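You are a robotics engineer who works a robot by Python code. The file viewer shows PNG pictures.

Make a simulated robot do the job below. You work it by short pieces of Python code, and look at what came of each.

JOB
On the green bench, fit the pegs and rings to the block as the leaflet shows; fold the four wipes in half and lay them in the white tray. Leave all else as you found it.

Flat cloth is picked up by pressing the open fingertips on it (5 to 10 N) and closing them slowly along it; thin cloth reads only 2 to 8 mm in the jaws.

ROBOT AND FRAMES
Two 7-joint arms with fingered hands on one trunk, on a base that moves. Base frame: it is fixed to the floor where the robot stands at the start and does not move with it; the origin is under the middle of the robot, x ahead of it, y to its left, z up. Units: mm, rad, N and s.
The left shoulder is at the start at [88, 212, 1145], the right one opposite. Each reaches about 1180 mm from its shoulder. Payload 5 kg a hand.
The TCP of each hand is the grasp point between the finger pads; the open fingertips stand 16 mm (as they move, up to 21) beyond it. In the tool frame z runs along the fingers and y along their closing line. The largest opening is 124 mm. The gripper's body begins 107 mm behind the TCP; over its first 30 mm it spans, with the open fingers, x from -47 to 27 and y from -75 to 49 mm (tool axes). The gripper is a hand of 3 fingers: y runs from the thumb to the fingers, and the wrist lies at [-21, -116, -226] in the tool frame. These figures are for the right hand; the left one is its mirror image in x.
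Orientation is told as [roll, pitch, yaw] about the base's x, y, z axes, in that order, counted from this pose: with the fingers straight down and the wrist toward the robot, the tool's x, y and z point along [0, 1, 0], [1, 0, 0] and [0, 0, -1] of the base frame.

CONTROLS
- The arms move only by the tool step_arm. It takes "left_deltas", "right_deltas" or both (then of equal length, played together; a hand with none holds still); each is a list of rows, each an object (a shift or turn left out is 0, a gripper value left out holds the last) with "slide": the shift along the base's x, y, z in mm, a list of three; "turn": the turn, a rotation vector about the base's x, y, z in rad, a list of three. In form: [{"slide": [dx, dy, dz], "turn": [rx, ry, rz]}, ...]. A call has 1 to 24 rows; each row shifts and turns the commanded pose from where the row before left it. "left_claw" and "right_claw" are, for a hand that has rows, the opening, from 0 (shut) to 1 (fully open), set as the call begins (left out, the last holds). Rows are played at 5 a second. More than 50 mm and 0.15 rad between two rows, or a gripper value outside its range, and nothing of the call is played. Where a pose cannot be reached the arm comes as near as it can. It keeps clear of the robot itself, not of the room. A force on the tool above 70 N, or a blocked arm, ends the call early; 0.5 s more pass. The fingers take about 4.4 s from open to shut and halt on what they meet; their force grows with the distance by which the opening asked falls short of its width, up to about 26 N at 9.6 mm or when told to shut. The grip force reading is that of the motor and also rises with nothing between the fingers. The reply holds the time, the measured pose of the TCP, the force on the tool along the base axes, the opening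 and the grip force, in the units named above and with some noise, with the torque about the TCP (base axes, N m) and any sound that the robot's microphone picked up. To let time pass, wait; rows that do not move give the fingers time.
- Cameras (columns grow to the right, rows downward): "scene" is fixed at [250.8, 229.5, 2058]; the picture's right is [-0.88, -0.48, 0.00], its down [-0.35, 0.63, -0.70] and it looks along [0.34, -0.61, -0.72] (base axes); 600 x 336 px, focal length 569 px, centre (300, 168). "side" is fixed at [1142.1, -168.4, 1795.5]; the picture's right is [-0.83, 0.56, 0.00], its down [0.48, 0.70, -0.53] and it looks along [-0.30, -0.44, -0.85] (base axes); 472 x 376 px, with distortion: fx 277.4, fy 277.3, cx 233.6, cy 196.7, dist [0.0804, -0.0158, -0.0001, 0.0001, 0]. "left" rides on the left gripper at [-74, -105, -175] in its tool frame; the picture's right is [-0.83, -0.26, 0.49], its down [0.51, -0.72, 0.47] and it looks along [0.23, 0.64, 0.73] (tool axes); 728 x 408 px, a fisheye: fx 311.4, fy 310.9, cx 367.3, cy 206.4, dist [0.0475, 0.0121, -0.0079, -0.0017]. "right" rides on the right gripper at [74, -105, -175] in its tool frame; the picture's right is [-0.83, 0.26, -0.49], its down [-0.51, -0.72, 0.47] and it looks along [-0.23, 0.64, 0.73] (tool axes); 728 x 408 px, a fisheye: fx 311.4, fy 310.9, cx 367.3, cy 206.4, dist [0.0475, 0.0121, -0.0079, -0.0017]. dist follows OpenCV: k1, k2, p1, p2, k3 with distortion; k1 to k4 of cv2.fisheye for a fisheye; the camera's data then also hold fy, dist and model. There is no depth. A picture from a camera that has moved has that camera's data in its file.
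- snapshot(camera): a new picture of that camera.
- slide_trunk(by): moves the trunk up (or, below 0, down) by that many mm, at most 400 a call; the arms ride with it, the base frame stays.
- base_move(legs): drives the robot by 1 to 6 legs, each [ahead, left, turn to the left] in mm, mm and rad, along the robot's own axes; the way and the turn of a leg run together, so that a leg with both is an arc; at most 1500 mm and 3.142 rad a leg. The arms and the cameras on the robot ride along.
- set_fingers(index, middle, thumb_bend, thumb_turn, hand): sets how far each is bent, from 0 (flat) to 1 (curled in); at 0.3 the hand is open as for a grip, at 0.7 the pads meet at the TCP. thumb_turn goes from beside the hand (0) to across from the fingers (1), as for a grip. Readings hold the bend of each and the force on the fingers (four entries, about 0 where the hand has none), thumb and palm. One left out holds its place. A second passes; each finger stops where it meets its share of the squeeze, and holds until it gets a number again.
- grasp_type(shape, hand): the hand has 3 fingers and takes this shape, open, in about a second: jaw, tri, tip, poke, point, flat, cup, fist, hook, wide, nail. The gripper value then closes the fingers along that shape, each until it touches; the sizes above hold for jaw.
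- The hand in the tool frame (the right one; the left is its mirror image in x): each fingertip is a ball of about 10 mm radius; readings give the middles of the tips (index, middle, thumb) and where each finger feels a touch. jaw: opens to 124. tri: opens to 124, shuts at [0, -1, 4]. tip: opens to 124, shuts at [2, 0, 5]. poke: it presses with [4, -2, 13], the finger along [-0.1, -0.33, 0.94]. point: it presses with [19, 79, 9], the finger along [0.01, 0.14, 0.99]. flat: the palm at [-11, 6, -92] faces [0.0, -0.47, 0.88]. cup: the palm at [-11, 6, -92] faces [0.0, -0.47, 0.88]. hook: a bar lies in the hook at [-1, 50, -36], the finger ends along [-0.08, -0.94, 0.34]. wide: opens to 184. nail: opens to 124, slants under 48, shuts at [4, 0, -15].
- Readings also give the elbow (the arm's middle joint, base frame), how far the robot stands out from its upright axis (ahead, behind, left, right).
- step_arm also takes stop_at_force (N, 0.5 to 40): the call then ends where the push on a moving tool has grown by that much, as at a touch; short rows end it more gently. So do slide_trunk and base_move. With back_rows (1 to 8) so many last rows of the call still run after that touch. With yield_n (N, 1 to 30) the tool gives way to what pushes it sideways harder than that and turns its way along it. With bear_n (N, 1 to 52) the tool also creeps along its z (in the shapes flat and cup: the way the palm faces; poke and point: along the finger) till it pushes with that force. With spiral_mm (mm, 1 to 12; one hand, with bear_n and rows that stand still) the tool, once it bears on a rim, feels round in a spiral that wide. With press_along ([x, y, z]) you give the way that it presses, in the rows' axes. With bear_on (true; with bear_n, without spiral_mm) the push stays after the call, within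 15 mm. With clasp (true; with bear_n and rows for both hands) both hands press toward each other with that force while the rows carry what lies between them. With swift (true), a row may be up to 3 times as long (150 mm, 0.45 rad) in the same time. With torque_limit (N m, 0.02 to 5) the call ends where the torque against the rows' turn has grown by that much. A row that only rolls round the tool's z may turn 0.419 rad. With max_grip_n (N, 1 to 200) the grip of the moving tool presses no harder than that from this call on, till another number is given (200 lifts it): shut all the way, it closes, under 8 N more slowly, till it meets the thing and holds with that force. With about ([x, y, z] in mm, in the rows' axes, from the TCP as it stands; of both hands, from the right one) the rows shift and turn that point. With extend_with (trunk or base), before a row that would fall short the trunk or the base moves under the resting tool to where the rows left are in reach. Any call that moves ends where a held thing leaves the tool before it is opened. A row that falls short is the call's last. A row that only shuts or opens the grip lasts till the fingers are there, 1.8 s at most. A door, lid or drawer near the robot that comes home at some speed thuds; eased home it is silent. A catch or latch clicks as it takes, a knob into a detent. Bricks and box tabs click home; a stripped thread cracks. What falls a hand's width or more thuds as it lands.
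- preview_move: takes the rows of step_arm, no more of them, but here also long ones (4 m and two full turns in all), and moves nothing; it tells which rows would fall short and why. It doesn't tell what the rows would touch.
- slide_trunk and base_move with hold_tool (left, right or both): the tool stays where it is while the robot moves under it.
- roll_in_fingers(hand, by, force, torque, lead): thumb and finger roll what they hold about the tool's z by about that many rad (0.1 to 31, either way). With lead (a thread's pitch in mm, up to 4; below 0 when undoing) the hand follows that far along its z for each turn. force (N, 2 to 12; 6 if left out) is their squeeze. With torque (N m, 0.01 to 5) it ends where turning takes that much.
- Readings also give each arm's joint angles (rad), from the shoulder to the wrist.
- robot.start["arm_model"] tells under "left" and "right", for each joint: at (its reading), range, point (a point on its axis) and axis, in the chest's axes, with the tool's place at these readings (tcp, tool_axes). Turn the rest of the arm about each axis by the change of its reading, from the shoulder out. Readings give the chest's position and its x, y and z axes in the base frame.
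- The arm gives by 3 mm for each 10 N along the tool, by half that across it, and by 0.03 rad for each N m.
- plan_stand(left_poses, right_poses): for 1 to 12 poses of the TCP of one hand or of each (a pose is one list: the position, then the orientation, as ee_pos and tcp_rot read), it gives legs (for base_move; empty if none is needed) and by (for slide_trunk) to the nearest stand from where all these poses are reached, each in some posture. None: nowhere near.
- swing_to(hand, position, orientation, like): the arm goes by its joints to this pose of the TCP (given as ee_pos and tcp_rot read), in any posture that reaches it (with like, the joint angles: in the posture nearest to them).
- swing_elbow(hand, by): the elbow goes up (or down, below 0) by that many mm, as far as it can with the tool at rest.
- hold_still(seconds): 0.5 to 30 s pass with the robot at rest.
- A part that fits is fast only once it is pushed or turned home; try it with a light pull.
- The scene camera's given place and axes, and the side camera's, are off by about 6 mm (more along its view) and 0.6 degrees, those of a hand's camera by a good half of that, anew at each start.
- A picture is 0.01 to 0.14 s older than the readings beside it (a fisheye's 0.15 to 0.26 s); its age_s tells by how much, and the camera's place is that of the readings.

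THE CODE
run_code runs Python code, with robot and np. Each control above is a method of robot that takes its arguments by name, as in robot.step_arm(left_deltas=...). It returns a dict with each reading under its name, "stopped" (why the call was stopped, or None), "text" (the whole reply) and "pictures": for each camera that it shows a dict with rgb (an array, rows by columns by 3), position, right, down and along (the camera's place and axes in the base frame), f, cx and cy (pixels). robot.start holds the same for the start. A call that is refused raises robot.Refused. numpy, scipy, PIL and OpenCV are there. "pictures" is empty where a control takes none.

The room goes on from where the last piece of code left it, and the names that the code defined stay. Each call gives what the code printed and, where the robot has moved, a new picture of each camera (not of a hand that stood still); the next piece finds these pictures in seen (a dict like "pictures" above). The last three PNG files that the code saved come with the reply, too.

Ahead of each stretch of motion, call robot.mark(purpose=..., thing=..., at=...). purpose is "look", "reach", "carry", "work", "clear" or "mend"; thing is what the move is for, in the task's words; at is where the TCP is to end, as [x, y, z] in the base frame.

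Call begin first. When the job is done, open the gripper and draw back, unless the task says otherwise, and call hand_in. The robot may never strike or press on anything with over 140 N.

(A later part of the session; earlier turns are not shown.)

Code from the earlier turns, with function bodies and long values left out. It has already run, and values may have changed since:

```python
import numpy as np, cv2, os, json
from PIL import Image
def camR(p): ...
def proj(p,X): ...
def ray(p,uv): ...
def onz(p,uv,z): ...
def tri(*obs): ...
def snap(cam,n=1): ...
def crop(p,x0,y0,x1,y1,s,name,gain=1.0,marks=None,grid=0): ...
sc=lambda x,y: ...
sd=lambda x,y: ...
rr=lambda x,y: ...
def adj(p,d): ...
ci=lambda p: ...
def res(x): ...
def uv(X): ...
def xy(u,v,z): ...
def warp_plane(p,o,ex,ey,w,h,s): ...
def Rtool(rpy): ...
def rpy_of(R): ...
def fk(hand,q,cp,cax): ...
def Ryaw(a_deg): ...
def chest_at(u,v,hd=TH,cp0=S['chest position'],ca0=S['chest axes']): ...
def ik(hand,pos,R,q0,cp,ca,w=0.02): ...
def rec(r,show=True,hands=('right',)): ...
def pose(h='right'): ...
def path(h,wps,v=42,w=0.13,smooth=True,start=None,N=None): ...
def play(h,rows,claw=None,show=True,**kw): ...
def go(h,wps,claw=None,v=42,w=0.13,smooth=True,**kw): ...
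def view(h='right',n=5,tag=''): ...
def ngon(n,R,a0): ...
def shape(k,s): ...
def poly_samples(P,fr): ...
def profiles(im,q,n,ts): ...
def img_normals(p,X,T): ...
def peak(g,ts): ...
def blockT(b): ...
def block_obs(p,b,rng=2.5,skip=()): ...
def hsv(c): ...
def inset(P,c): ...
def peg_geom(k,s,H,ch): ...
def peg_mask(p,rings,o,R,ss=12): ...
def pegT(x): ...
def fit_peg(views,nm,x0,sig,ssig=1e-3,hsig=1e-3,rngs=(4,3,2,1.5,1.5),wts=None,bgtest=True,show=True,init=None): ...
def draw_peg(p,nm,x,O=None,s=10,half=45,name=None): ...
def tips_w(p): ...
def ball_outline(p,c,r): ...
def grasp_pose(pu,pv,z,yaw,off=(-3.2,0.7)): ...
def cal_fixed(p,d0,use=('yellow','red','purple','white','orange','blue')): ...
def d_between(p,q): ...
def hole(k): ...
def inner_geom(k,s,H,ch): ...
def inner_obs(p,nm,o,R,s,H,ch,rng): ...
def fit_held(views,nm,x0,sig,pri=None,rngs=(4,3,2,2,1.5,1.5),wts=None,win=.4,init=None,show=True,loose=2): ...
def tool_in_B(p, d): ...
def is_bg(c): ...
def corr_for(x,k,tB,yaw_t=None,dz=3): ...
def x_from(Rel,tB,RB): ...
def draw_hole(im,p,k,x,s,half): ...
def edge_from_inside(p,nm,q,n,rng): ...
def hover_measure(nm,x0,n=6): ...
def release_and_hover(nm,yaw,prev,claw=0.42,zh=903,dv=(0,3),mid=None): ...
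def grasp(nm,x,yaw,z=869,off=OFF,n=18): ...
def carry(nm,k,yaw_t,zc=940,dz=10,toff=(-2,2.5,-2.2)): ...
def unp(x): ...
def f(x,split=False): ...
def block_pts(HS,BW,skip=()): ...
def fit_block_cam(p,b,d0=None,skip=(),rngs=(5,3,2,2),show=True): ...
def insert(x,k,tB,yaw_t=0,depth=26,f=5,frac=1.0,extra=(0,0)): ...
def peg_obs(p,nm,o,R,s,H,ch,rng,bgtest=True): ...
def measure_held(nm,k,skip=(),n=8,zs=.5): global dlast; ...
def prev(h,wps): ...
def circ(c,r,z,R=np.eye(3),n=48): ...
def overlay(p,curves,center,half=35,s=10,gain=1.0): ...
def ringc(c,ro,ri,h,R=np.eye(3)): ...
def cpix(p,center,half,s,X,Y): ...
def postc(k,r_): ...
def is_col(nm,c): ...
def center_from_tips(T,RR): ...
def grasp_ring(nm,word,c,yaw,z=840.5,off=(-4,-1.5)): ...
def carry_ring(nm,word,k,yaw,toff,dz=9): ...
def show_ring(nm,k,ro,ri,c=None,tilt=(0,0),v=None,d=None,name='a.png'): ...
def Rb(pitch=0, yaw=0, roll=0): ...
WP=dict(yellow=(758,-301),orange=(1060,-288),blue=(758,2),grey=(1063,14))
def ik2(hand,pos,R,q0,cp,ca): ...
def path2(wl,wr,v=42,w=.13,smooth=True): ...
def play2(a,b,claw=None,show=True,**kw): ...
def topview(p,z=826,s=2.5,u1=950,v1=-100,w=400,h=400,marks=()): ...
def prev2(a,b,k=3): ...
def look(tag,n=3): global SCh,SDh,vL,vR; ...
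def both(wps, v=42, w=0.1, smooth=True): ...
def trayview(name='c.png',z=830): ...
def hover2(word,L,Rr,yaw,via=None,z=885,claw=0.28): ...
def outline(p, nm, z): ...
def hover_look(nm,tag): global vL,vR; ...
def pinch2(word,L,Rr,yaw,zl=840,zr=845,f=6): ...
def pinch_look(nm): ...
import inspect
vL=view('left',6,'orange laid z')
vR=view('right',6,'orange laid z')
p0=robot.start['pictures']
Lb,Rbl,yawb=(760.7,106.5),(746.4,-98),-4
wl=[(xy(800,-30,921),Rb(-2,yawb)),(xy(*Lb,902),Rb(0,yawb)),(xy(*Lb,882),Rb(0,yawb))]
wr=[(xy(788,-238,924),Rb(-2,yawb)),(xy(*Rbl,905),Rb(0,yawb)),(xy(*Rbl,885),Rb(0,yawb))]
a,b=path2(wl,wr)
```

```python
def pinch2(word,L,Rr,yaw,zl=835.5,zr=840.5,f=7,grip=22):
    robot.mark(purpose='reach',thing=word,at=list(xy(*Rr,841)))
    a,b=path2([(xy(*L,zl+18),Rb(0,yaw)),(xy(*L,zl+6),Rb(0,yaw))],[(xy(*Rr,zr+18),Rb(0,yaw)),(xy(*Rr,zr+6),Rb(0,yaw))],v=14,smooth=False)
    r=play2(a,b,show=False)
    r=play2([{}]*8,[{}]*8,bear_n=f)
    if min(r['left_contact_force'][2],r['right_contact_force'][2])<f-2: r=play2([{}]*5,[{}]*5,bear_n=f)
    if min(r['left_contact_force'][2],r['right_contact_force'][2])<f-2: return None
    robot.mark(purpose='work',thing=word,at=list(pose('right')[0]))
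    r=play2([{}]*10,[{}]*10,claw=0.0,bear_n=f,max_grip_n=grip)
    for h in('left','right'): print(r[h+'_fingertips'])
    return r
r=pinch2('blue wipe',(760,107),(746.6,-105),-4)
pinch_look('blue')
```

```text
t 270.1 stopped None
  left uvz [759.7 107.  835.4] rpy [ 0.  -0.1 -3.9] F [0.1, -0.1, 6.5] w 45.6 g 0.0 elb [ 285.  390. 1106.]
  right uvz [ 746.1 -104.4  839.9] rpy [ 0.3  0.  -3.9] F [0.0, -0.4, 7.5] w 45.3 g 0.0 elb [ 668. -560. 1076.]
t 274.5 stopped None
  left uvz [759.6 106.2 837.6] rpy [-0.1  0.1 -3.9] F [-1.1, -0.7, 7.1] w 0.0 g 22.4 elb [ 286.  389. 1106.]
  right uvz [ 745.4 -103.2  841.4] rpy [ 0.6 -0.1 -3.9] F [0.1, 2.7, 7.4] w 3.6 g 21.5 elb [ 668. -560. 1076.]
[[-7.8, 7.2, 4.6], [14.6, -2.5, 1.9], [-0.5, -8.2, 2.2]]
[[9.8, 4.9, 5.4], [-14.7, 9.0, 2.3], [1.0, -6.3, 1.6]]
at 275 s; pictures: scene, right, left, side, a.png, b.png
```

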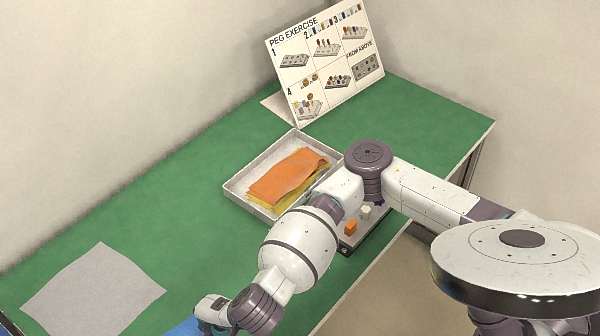

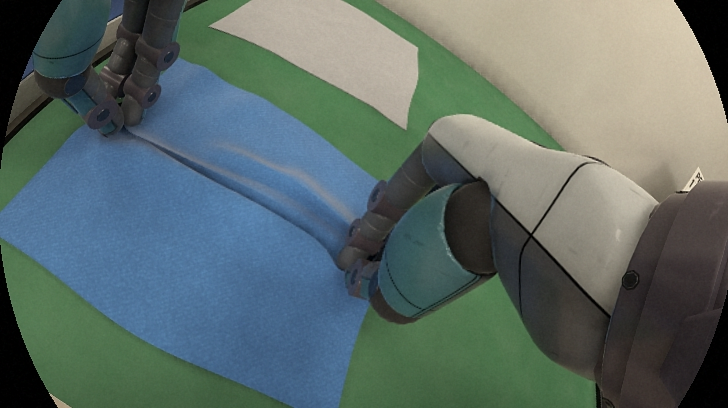

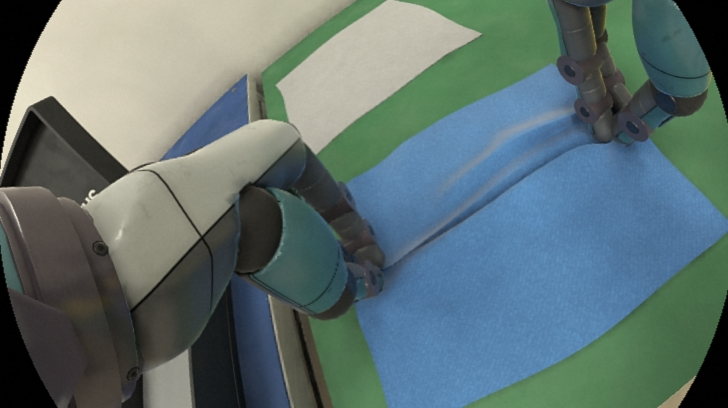

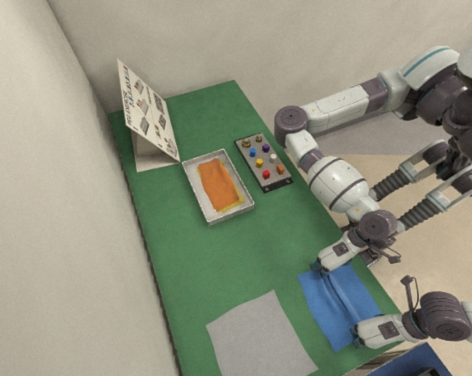

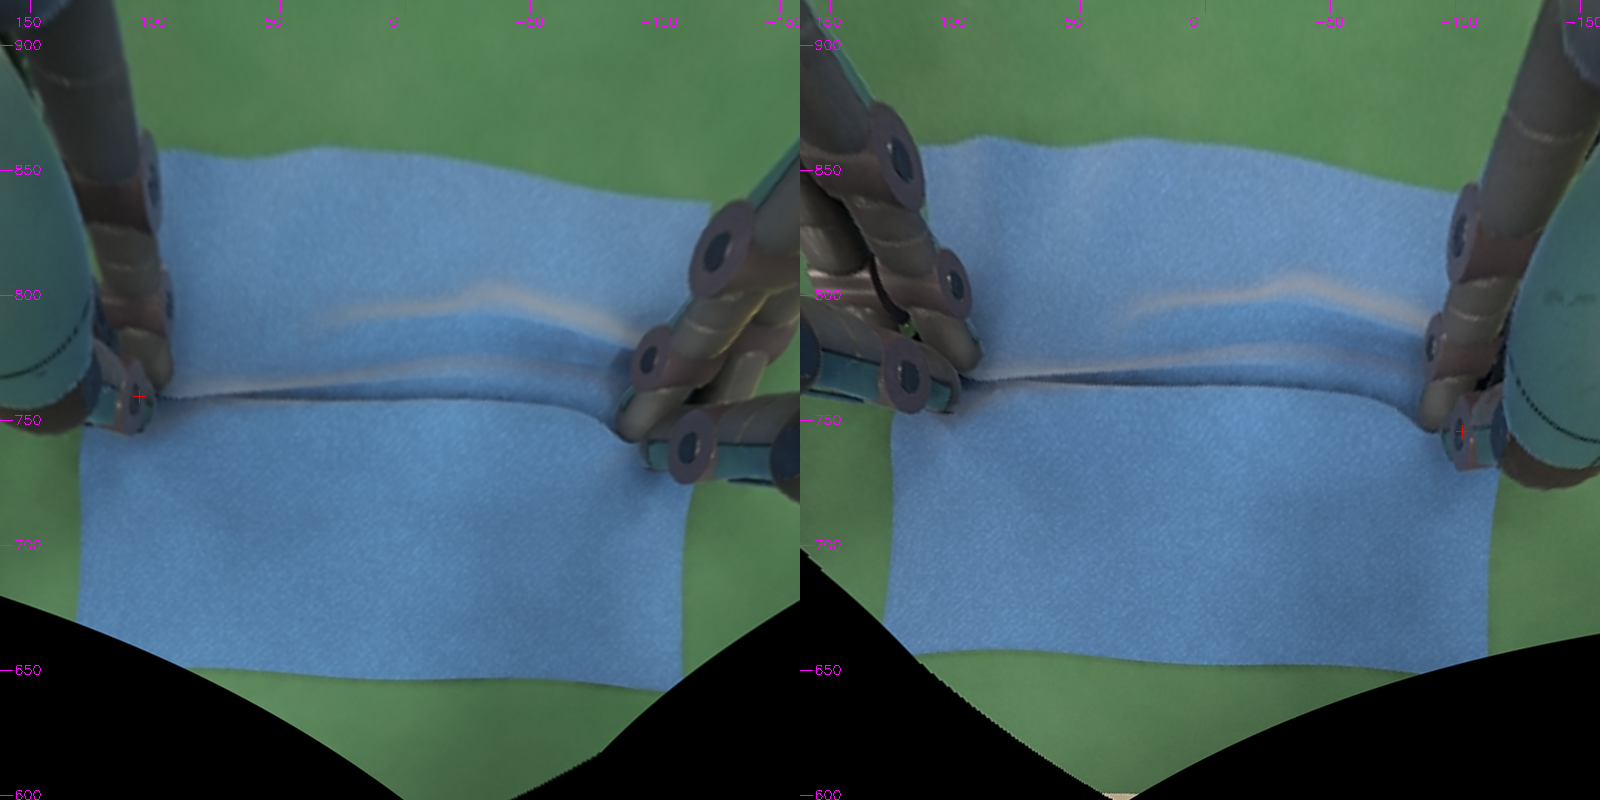

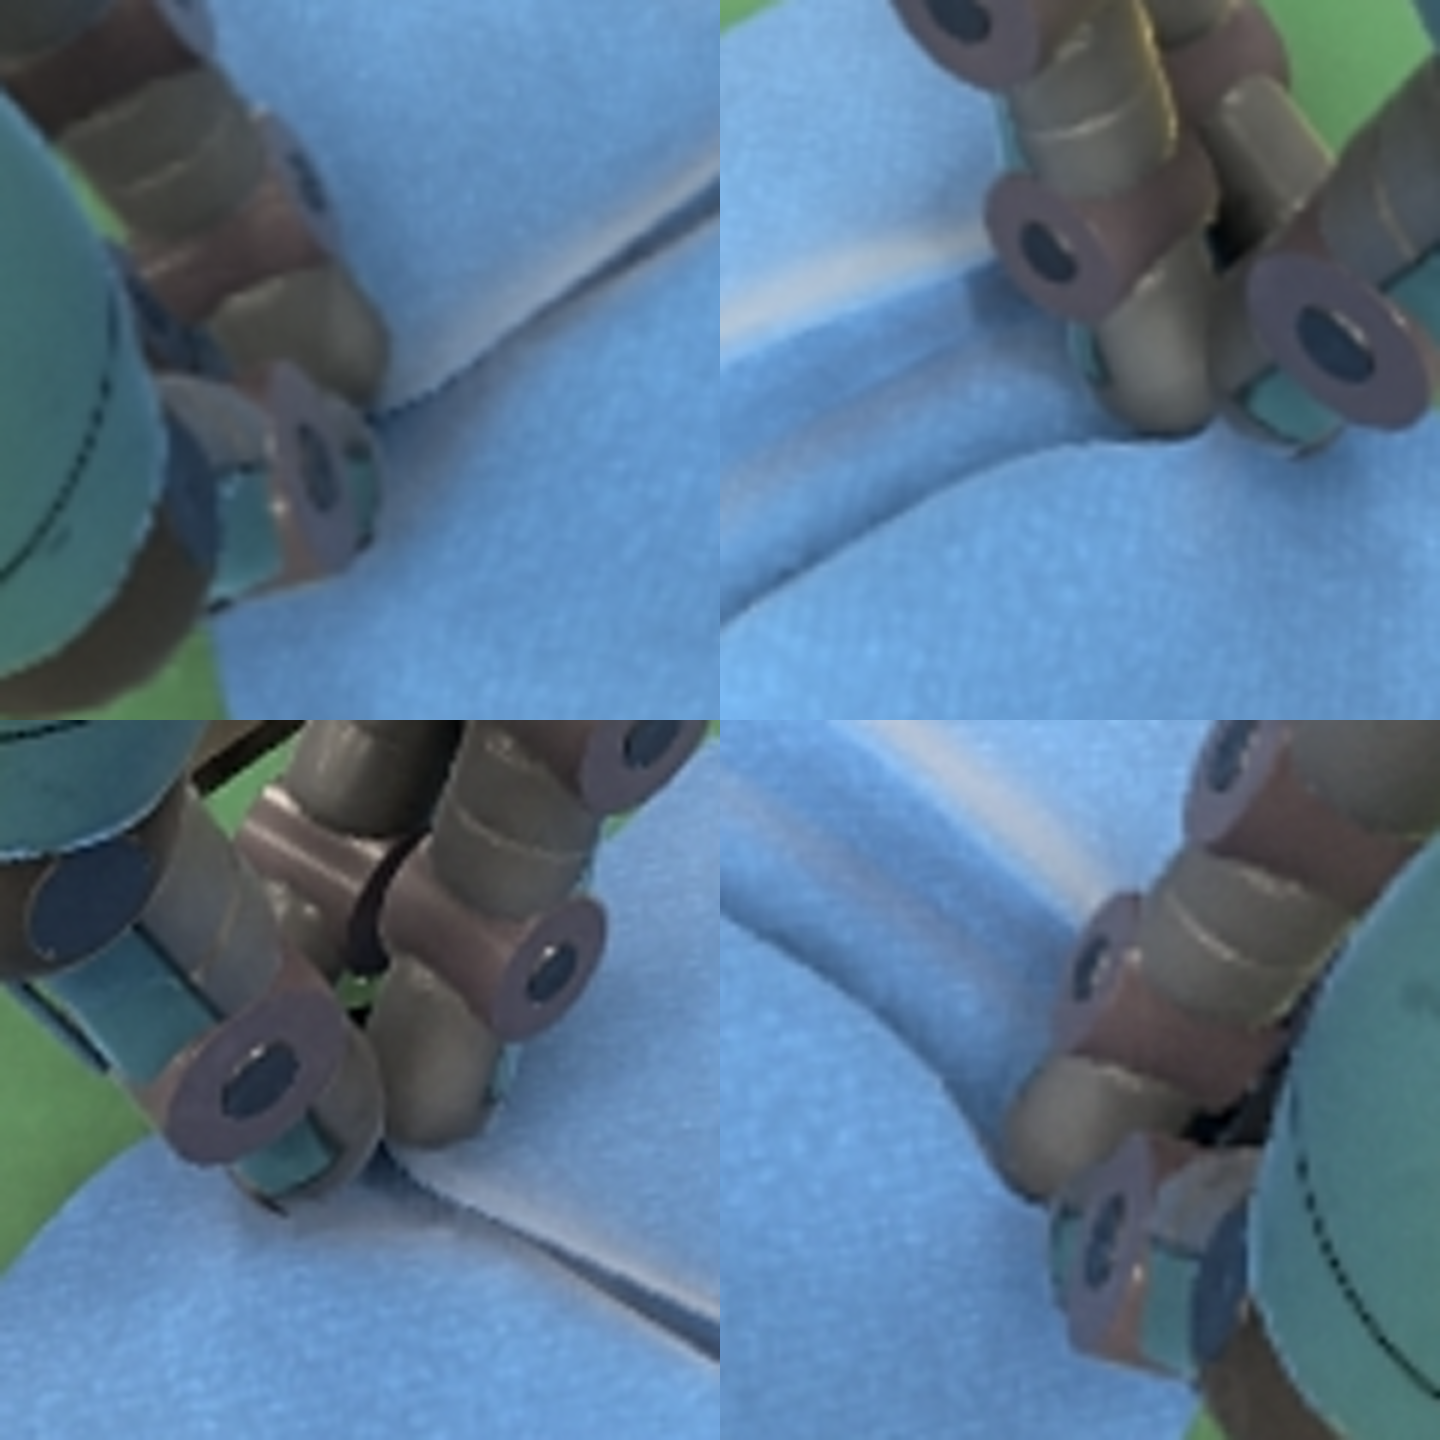

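```python
robot.mark(purpose='carry',thing='blue wipe',at=list(xy(746,-104,1000)))
rows=[dict(slide=[0,0,z]) for z in (4,6,8,8)]
r=play2(rows,rows)
for h in('left','right'): print(r[h+'_fingertips'])
pinch_look('blue')
```

```text
t 275.9 stopped stopped in row 4 (right hand): the held thing left the tool; the commanded pose is now the measured one
  left uvz [759.9 107.2 861.1] rpy [ 0.   0.3 -3.9] F [-0.3, -0.4, 1.1] w 0.0 g 22.1 elb [ 284.  389. 1110.]
  right uvz [ 746.  -104.5  864.2] rpy [ 0.3  0.  -3.9] F [-0.1, -0.3, 0.1] w 1.2 g 0.0 elb [ 669. -560. 1086.]
STOPPED stopped in row 4 (right hand): the held thing left the tool; the commanded pose is now the measured one
[[-7.8, 7.2, 4.6], [14.6, -2.5, 1.9], [-0.5, -8.2, 2.2]]
[[9.5, 5.9, 4.8], [-15.7, 10.7, 4.1], [-0.1, -7.8, 1.9]]
at 276 s; pictures: scene, right, left, side, a.png, b.png
```

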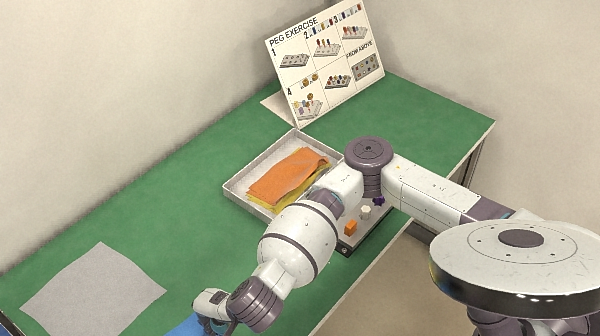

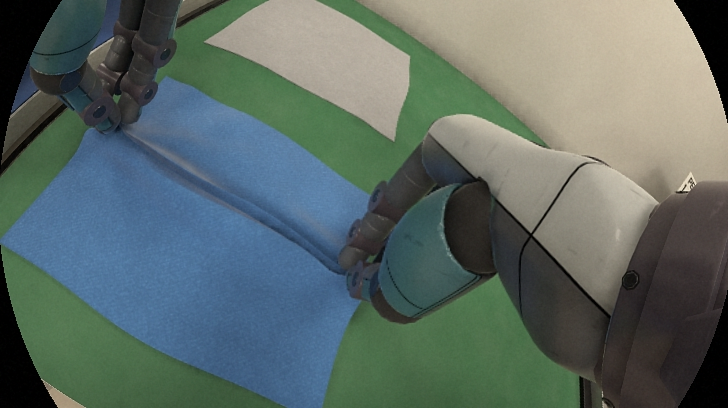

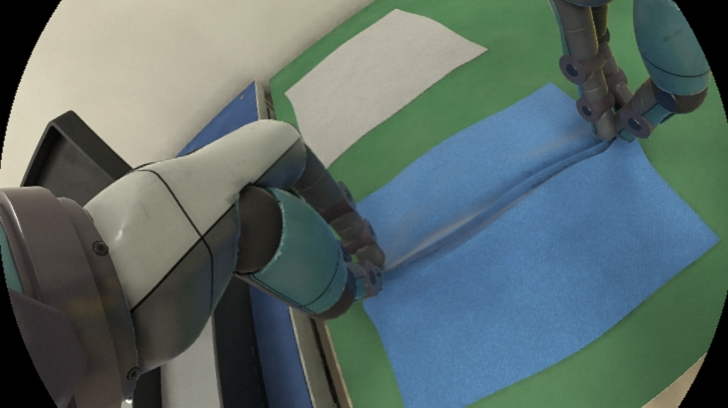

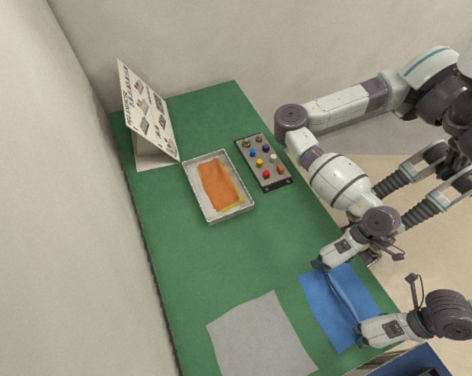

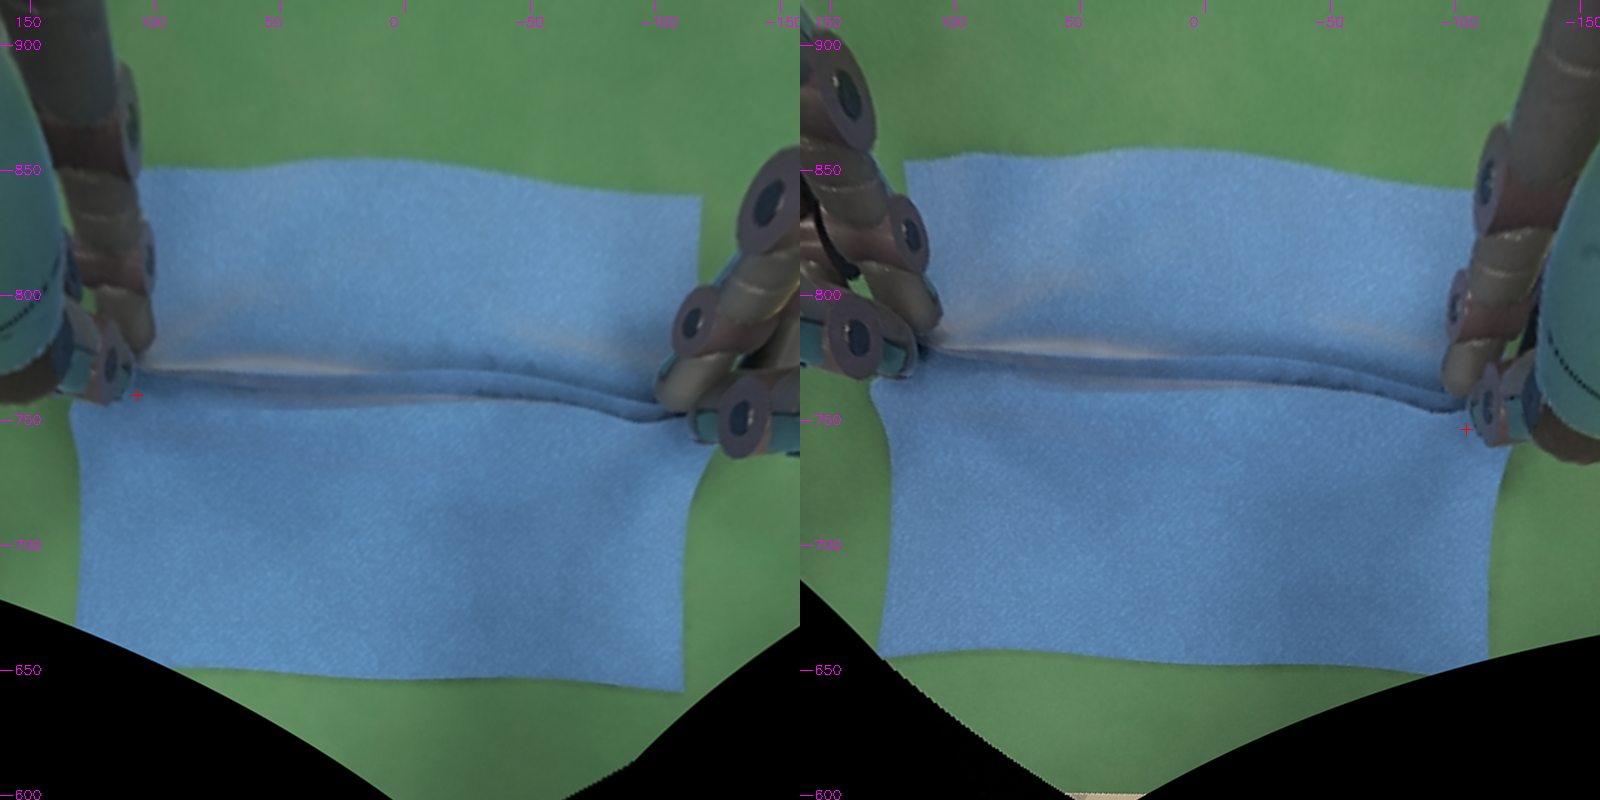

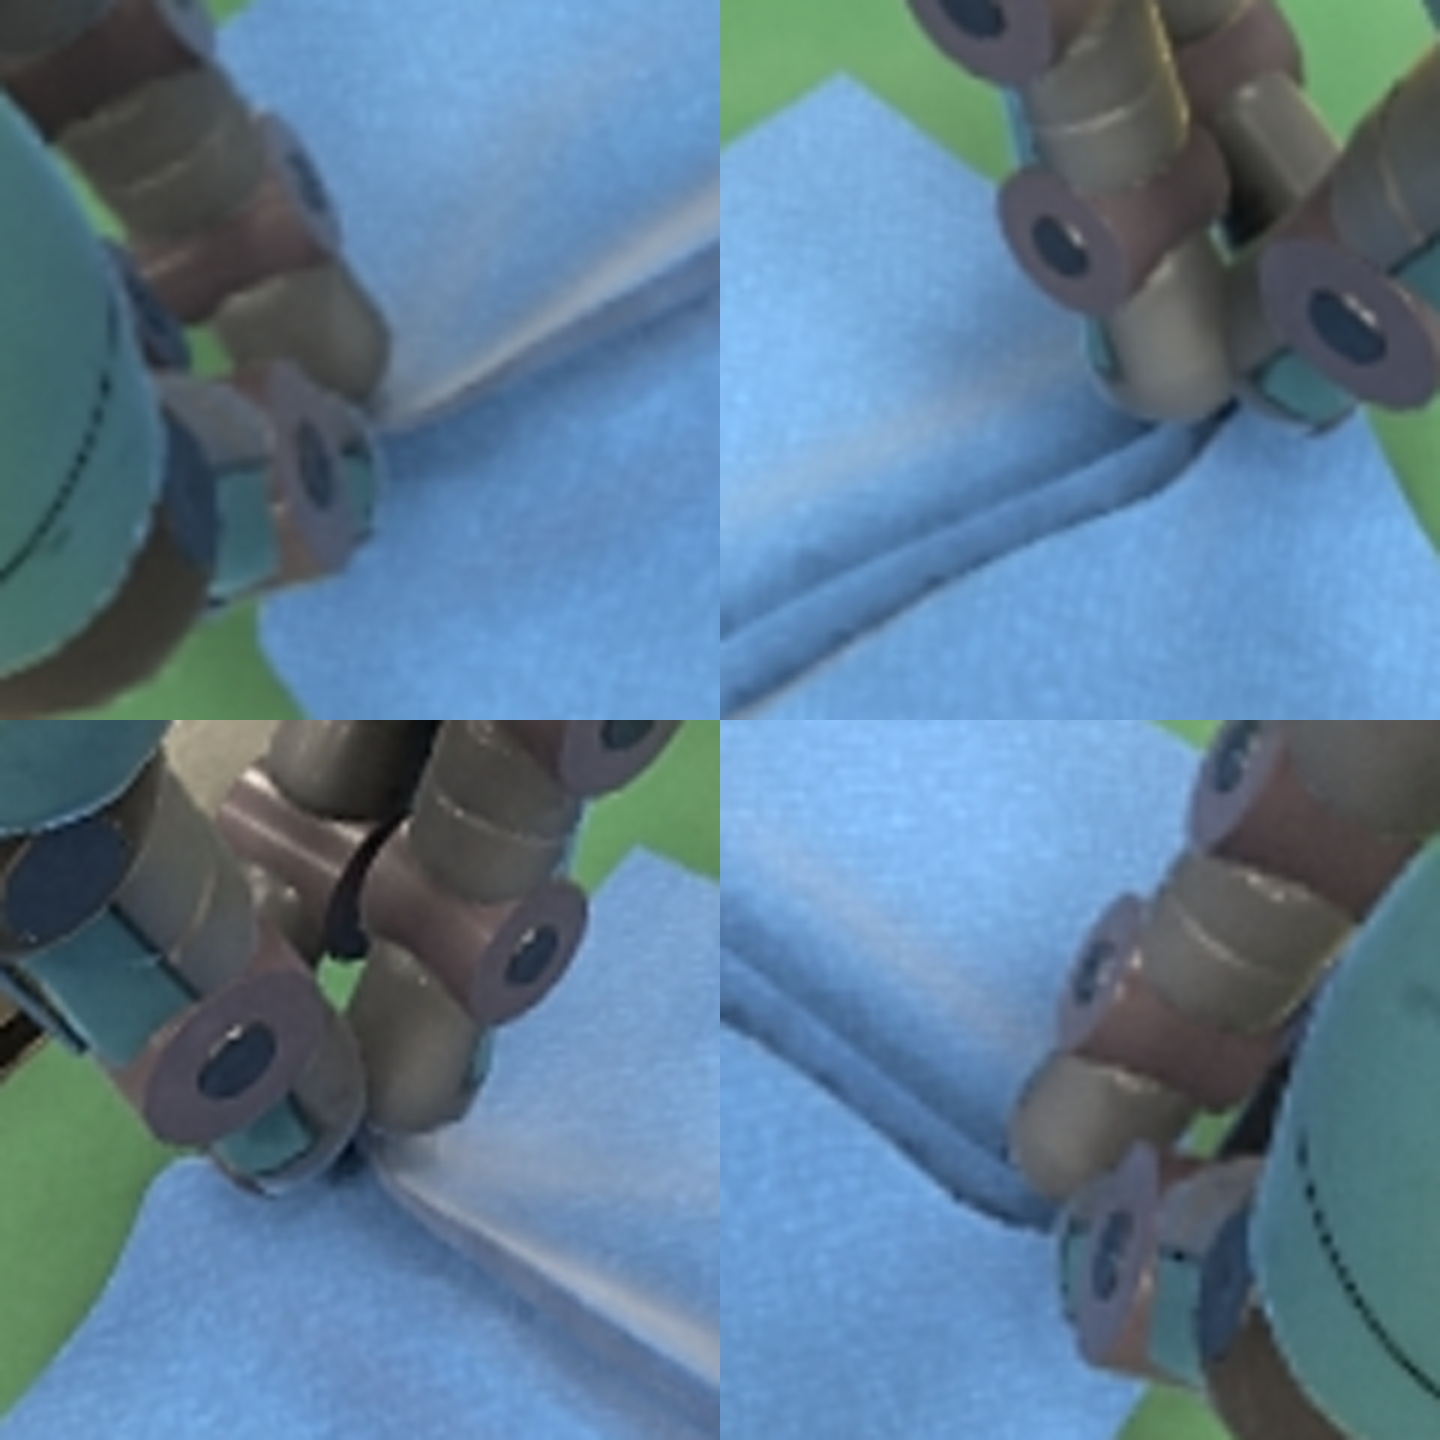

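```python
robot.mark(purpose='mend',thing='blue wipe',at=list(xy(745.5,-102,841)))
a,b=path2([(xy(759,106,858),Rb(0,-4),2),(xy(753,103,842),Rb(0,-4),5)],[(xy(746,-104,862),Rb(0,-4),2),(xy(745.5,-102,846),Rb(0,-4),5)],smooth=False)
r=play2(a,b,claw=0.2,show=False)
r=play2([{}]*7,[{}]*7,bear_n=5)
r=play2([{}]*8,[{}]*8,claw=0.54,bear_n=5)
for h in('left','right'): print(r[h+'_fingertips'])
pinch_look('blue')
```

```text
t 279.8 stopped None
  left uvz [752.7 102.7 838. ] rpy [-0.1  0.1 -4. ] F [0.3, -1.1, 3.2] w 25.5 g 0.2 elb [ 282.  390. 1107.]
  right uvz [ 746.  -102.1  840.1] rpy [ 0.4  0.  -4. ] F [0.3, 0.0, 5.1] w 24.9 g 0.1 elb [ 667. -558. 1069.]
t 283.2 stopped None
  left uvz [752.9 102.8 835.7] rpy [ 0.  -0.2 -3.9] F [0.4, 0.0, 5.3] w 66.9 g 0.1 elb [ 281.  390. 1107.]
  right uvz [ 746.6 -102.3  840. ] rpy [ 0.1 -0.2 -4. ] F [2.1, -0.7, 5.2] w 33.9 g 0.9 elb [ 667. -557. 1069.]
[[-8.8, 43.3, 6.2], [15.3, 41.8, 4.9], [-0.3, -43.7, 4.3]]
[[7.6, 26.5, 5.8], [-14.7, 25.9, 5.0], [0.4, -27.8, 3.2]]
at 283 s; pictures: scene, right, left, side, a.png, b.png
```

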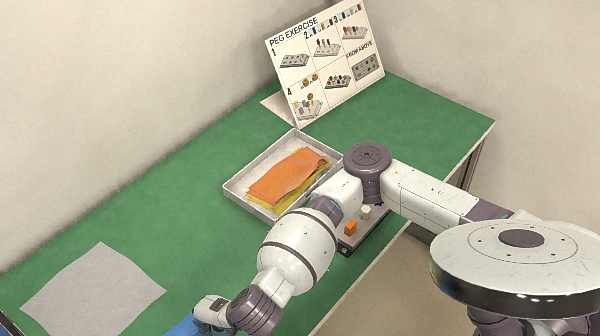

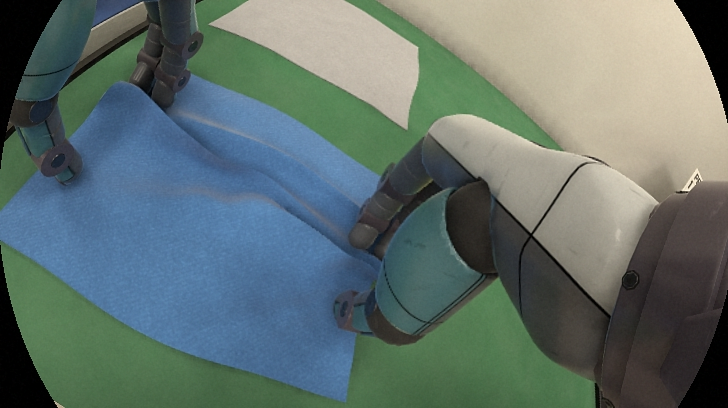

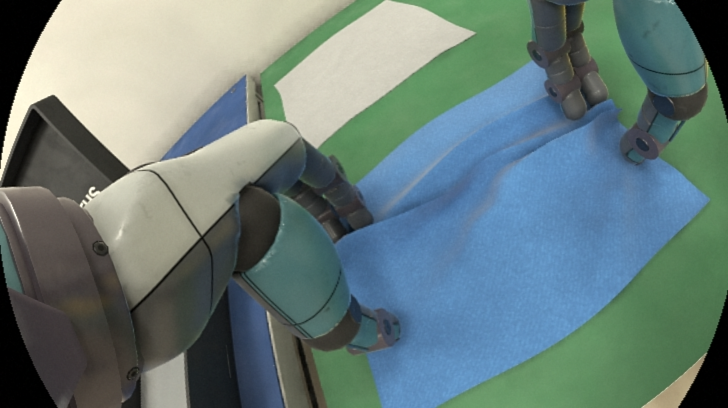

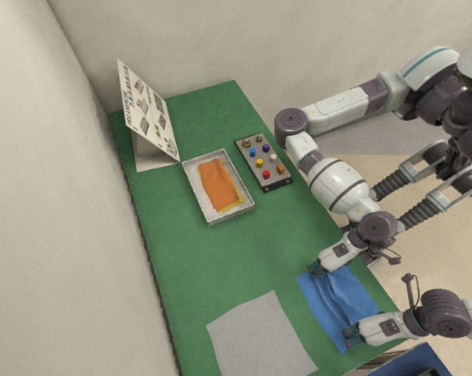

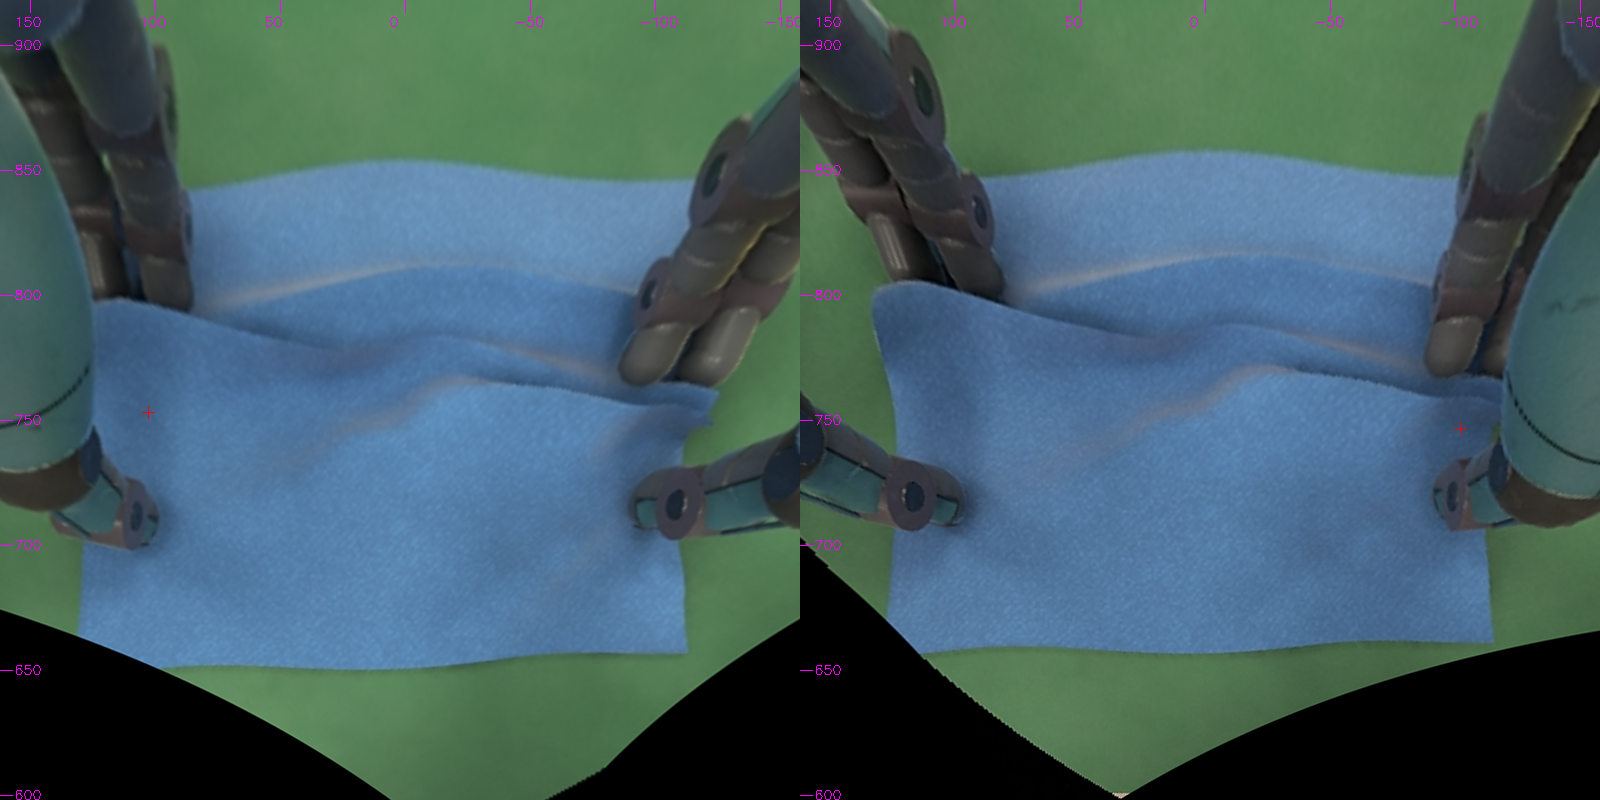

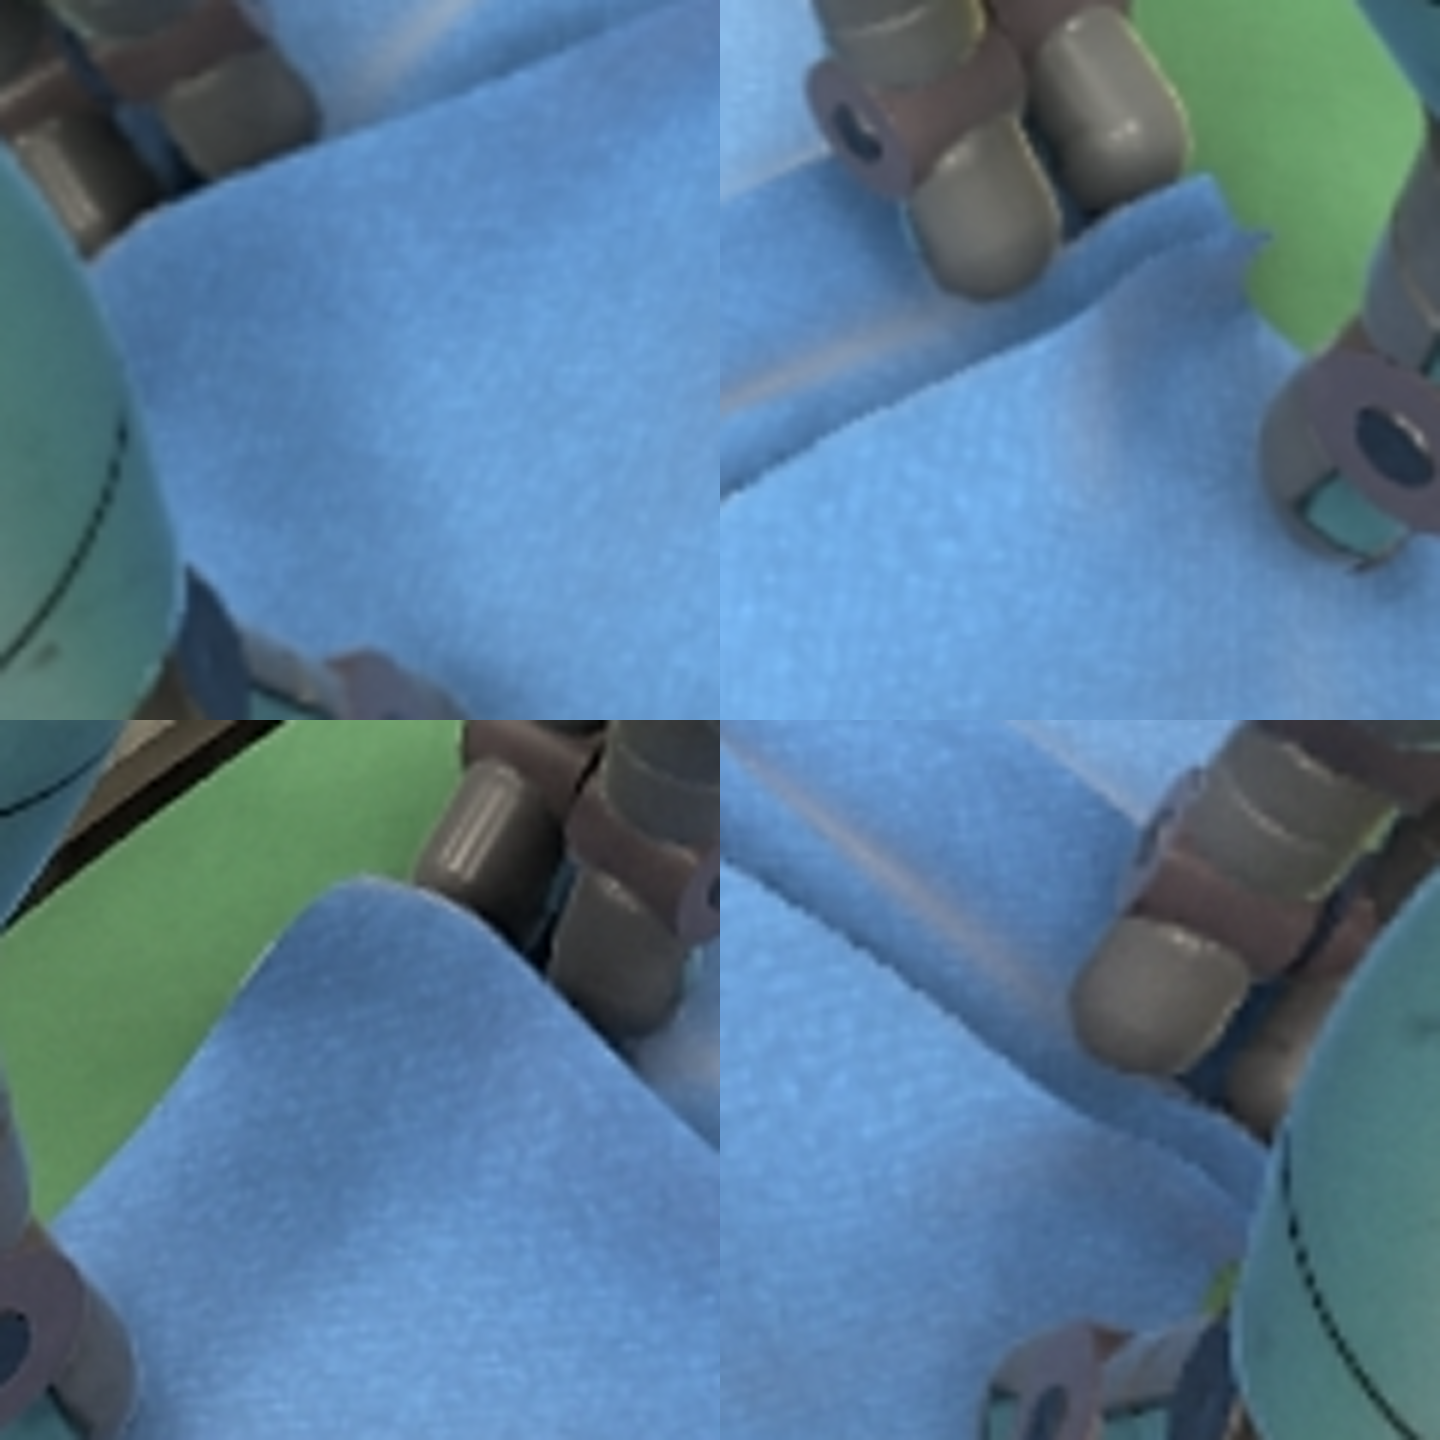

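```python
robot.mark(purpose='mend',thing='blue wipe',at=list(xy(885,-104,844)))
a,b=path2([(xy(753,103,852),Rb(0,-4),8),(xy(756,103,888),Rb(2,-3),18)],[(xy(746.6,-102,856),Rb(0,-4),8),(xy(752,-102,885),Rb(2,-3),18)],smooth=False)
r=play2(a,b,show=False)
a,b=path2([(xy(800,98,892),Rb(10,0),9),(xy(816,95,872),Rb(12,0),8),(xy(818,95,845),Rb(12,0),9)],[(xy(803,-101,890),Rb(10,0),9),(xy(819,-100,874),Rb(12,0),8),(xy(821,-100,850),Rb(12,0),9)],smooth=False)
prev2(a,b)
r=play2(a,b,claw=0.08)
pinch_look('blue')
```

```text
12 every row is in reach
left fingertips at the last pose, as now bent (base frame): [[860.0, -79.0, 831.0], [864.0, -55.0, 831.0], [778.0, -53.0, 850.0]]
right fingertips at the last pose, as now bent (base frame): [[829.0, -255.0, 837.0], [824.0, -278.0, 836.0], [744.0, -247.0, 857.0]]
t 287.7 stopped None
  left uvz [818.   95.6 844.6] rpy [-0.1 12.1 -0.3] F [-0.3, 0.2, 1.4] w 9.6 g 0.1 elb [ 379.  356. 1065.]
  right uvz [ 821.3 -100.2  850.2] rpy [ 0.2 12.1  0.1] F [0.0, -0.5, 0.3] w 8.7 g 0.0 elb [ 668. -557. 1072.]
at 288 s; pictures: scene, right, left, side, a.png, b.png
```

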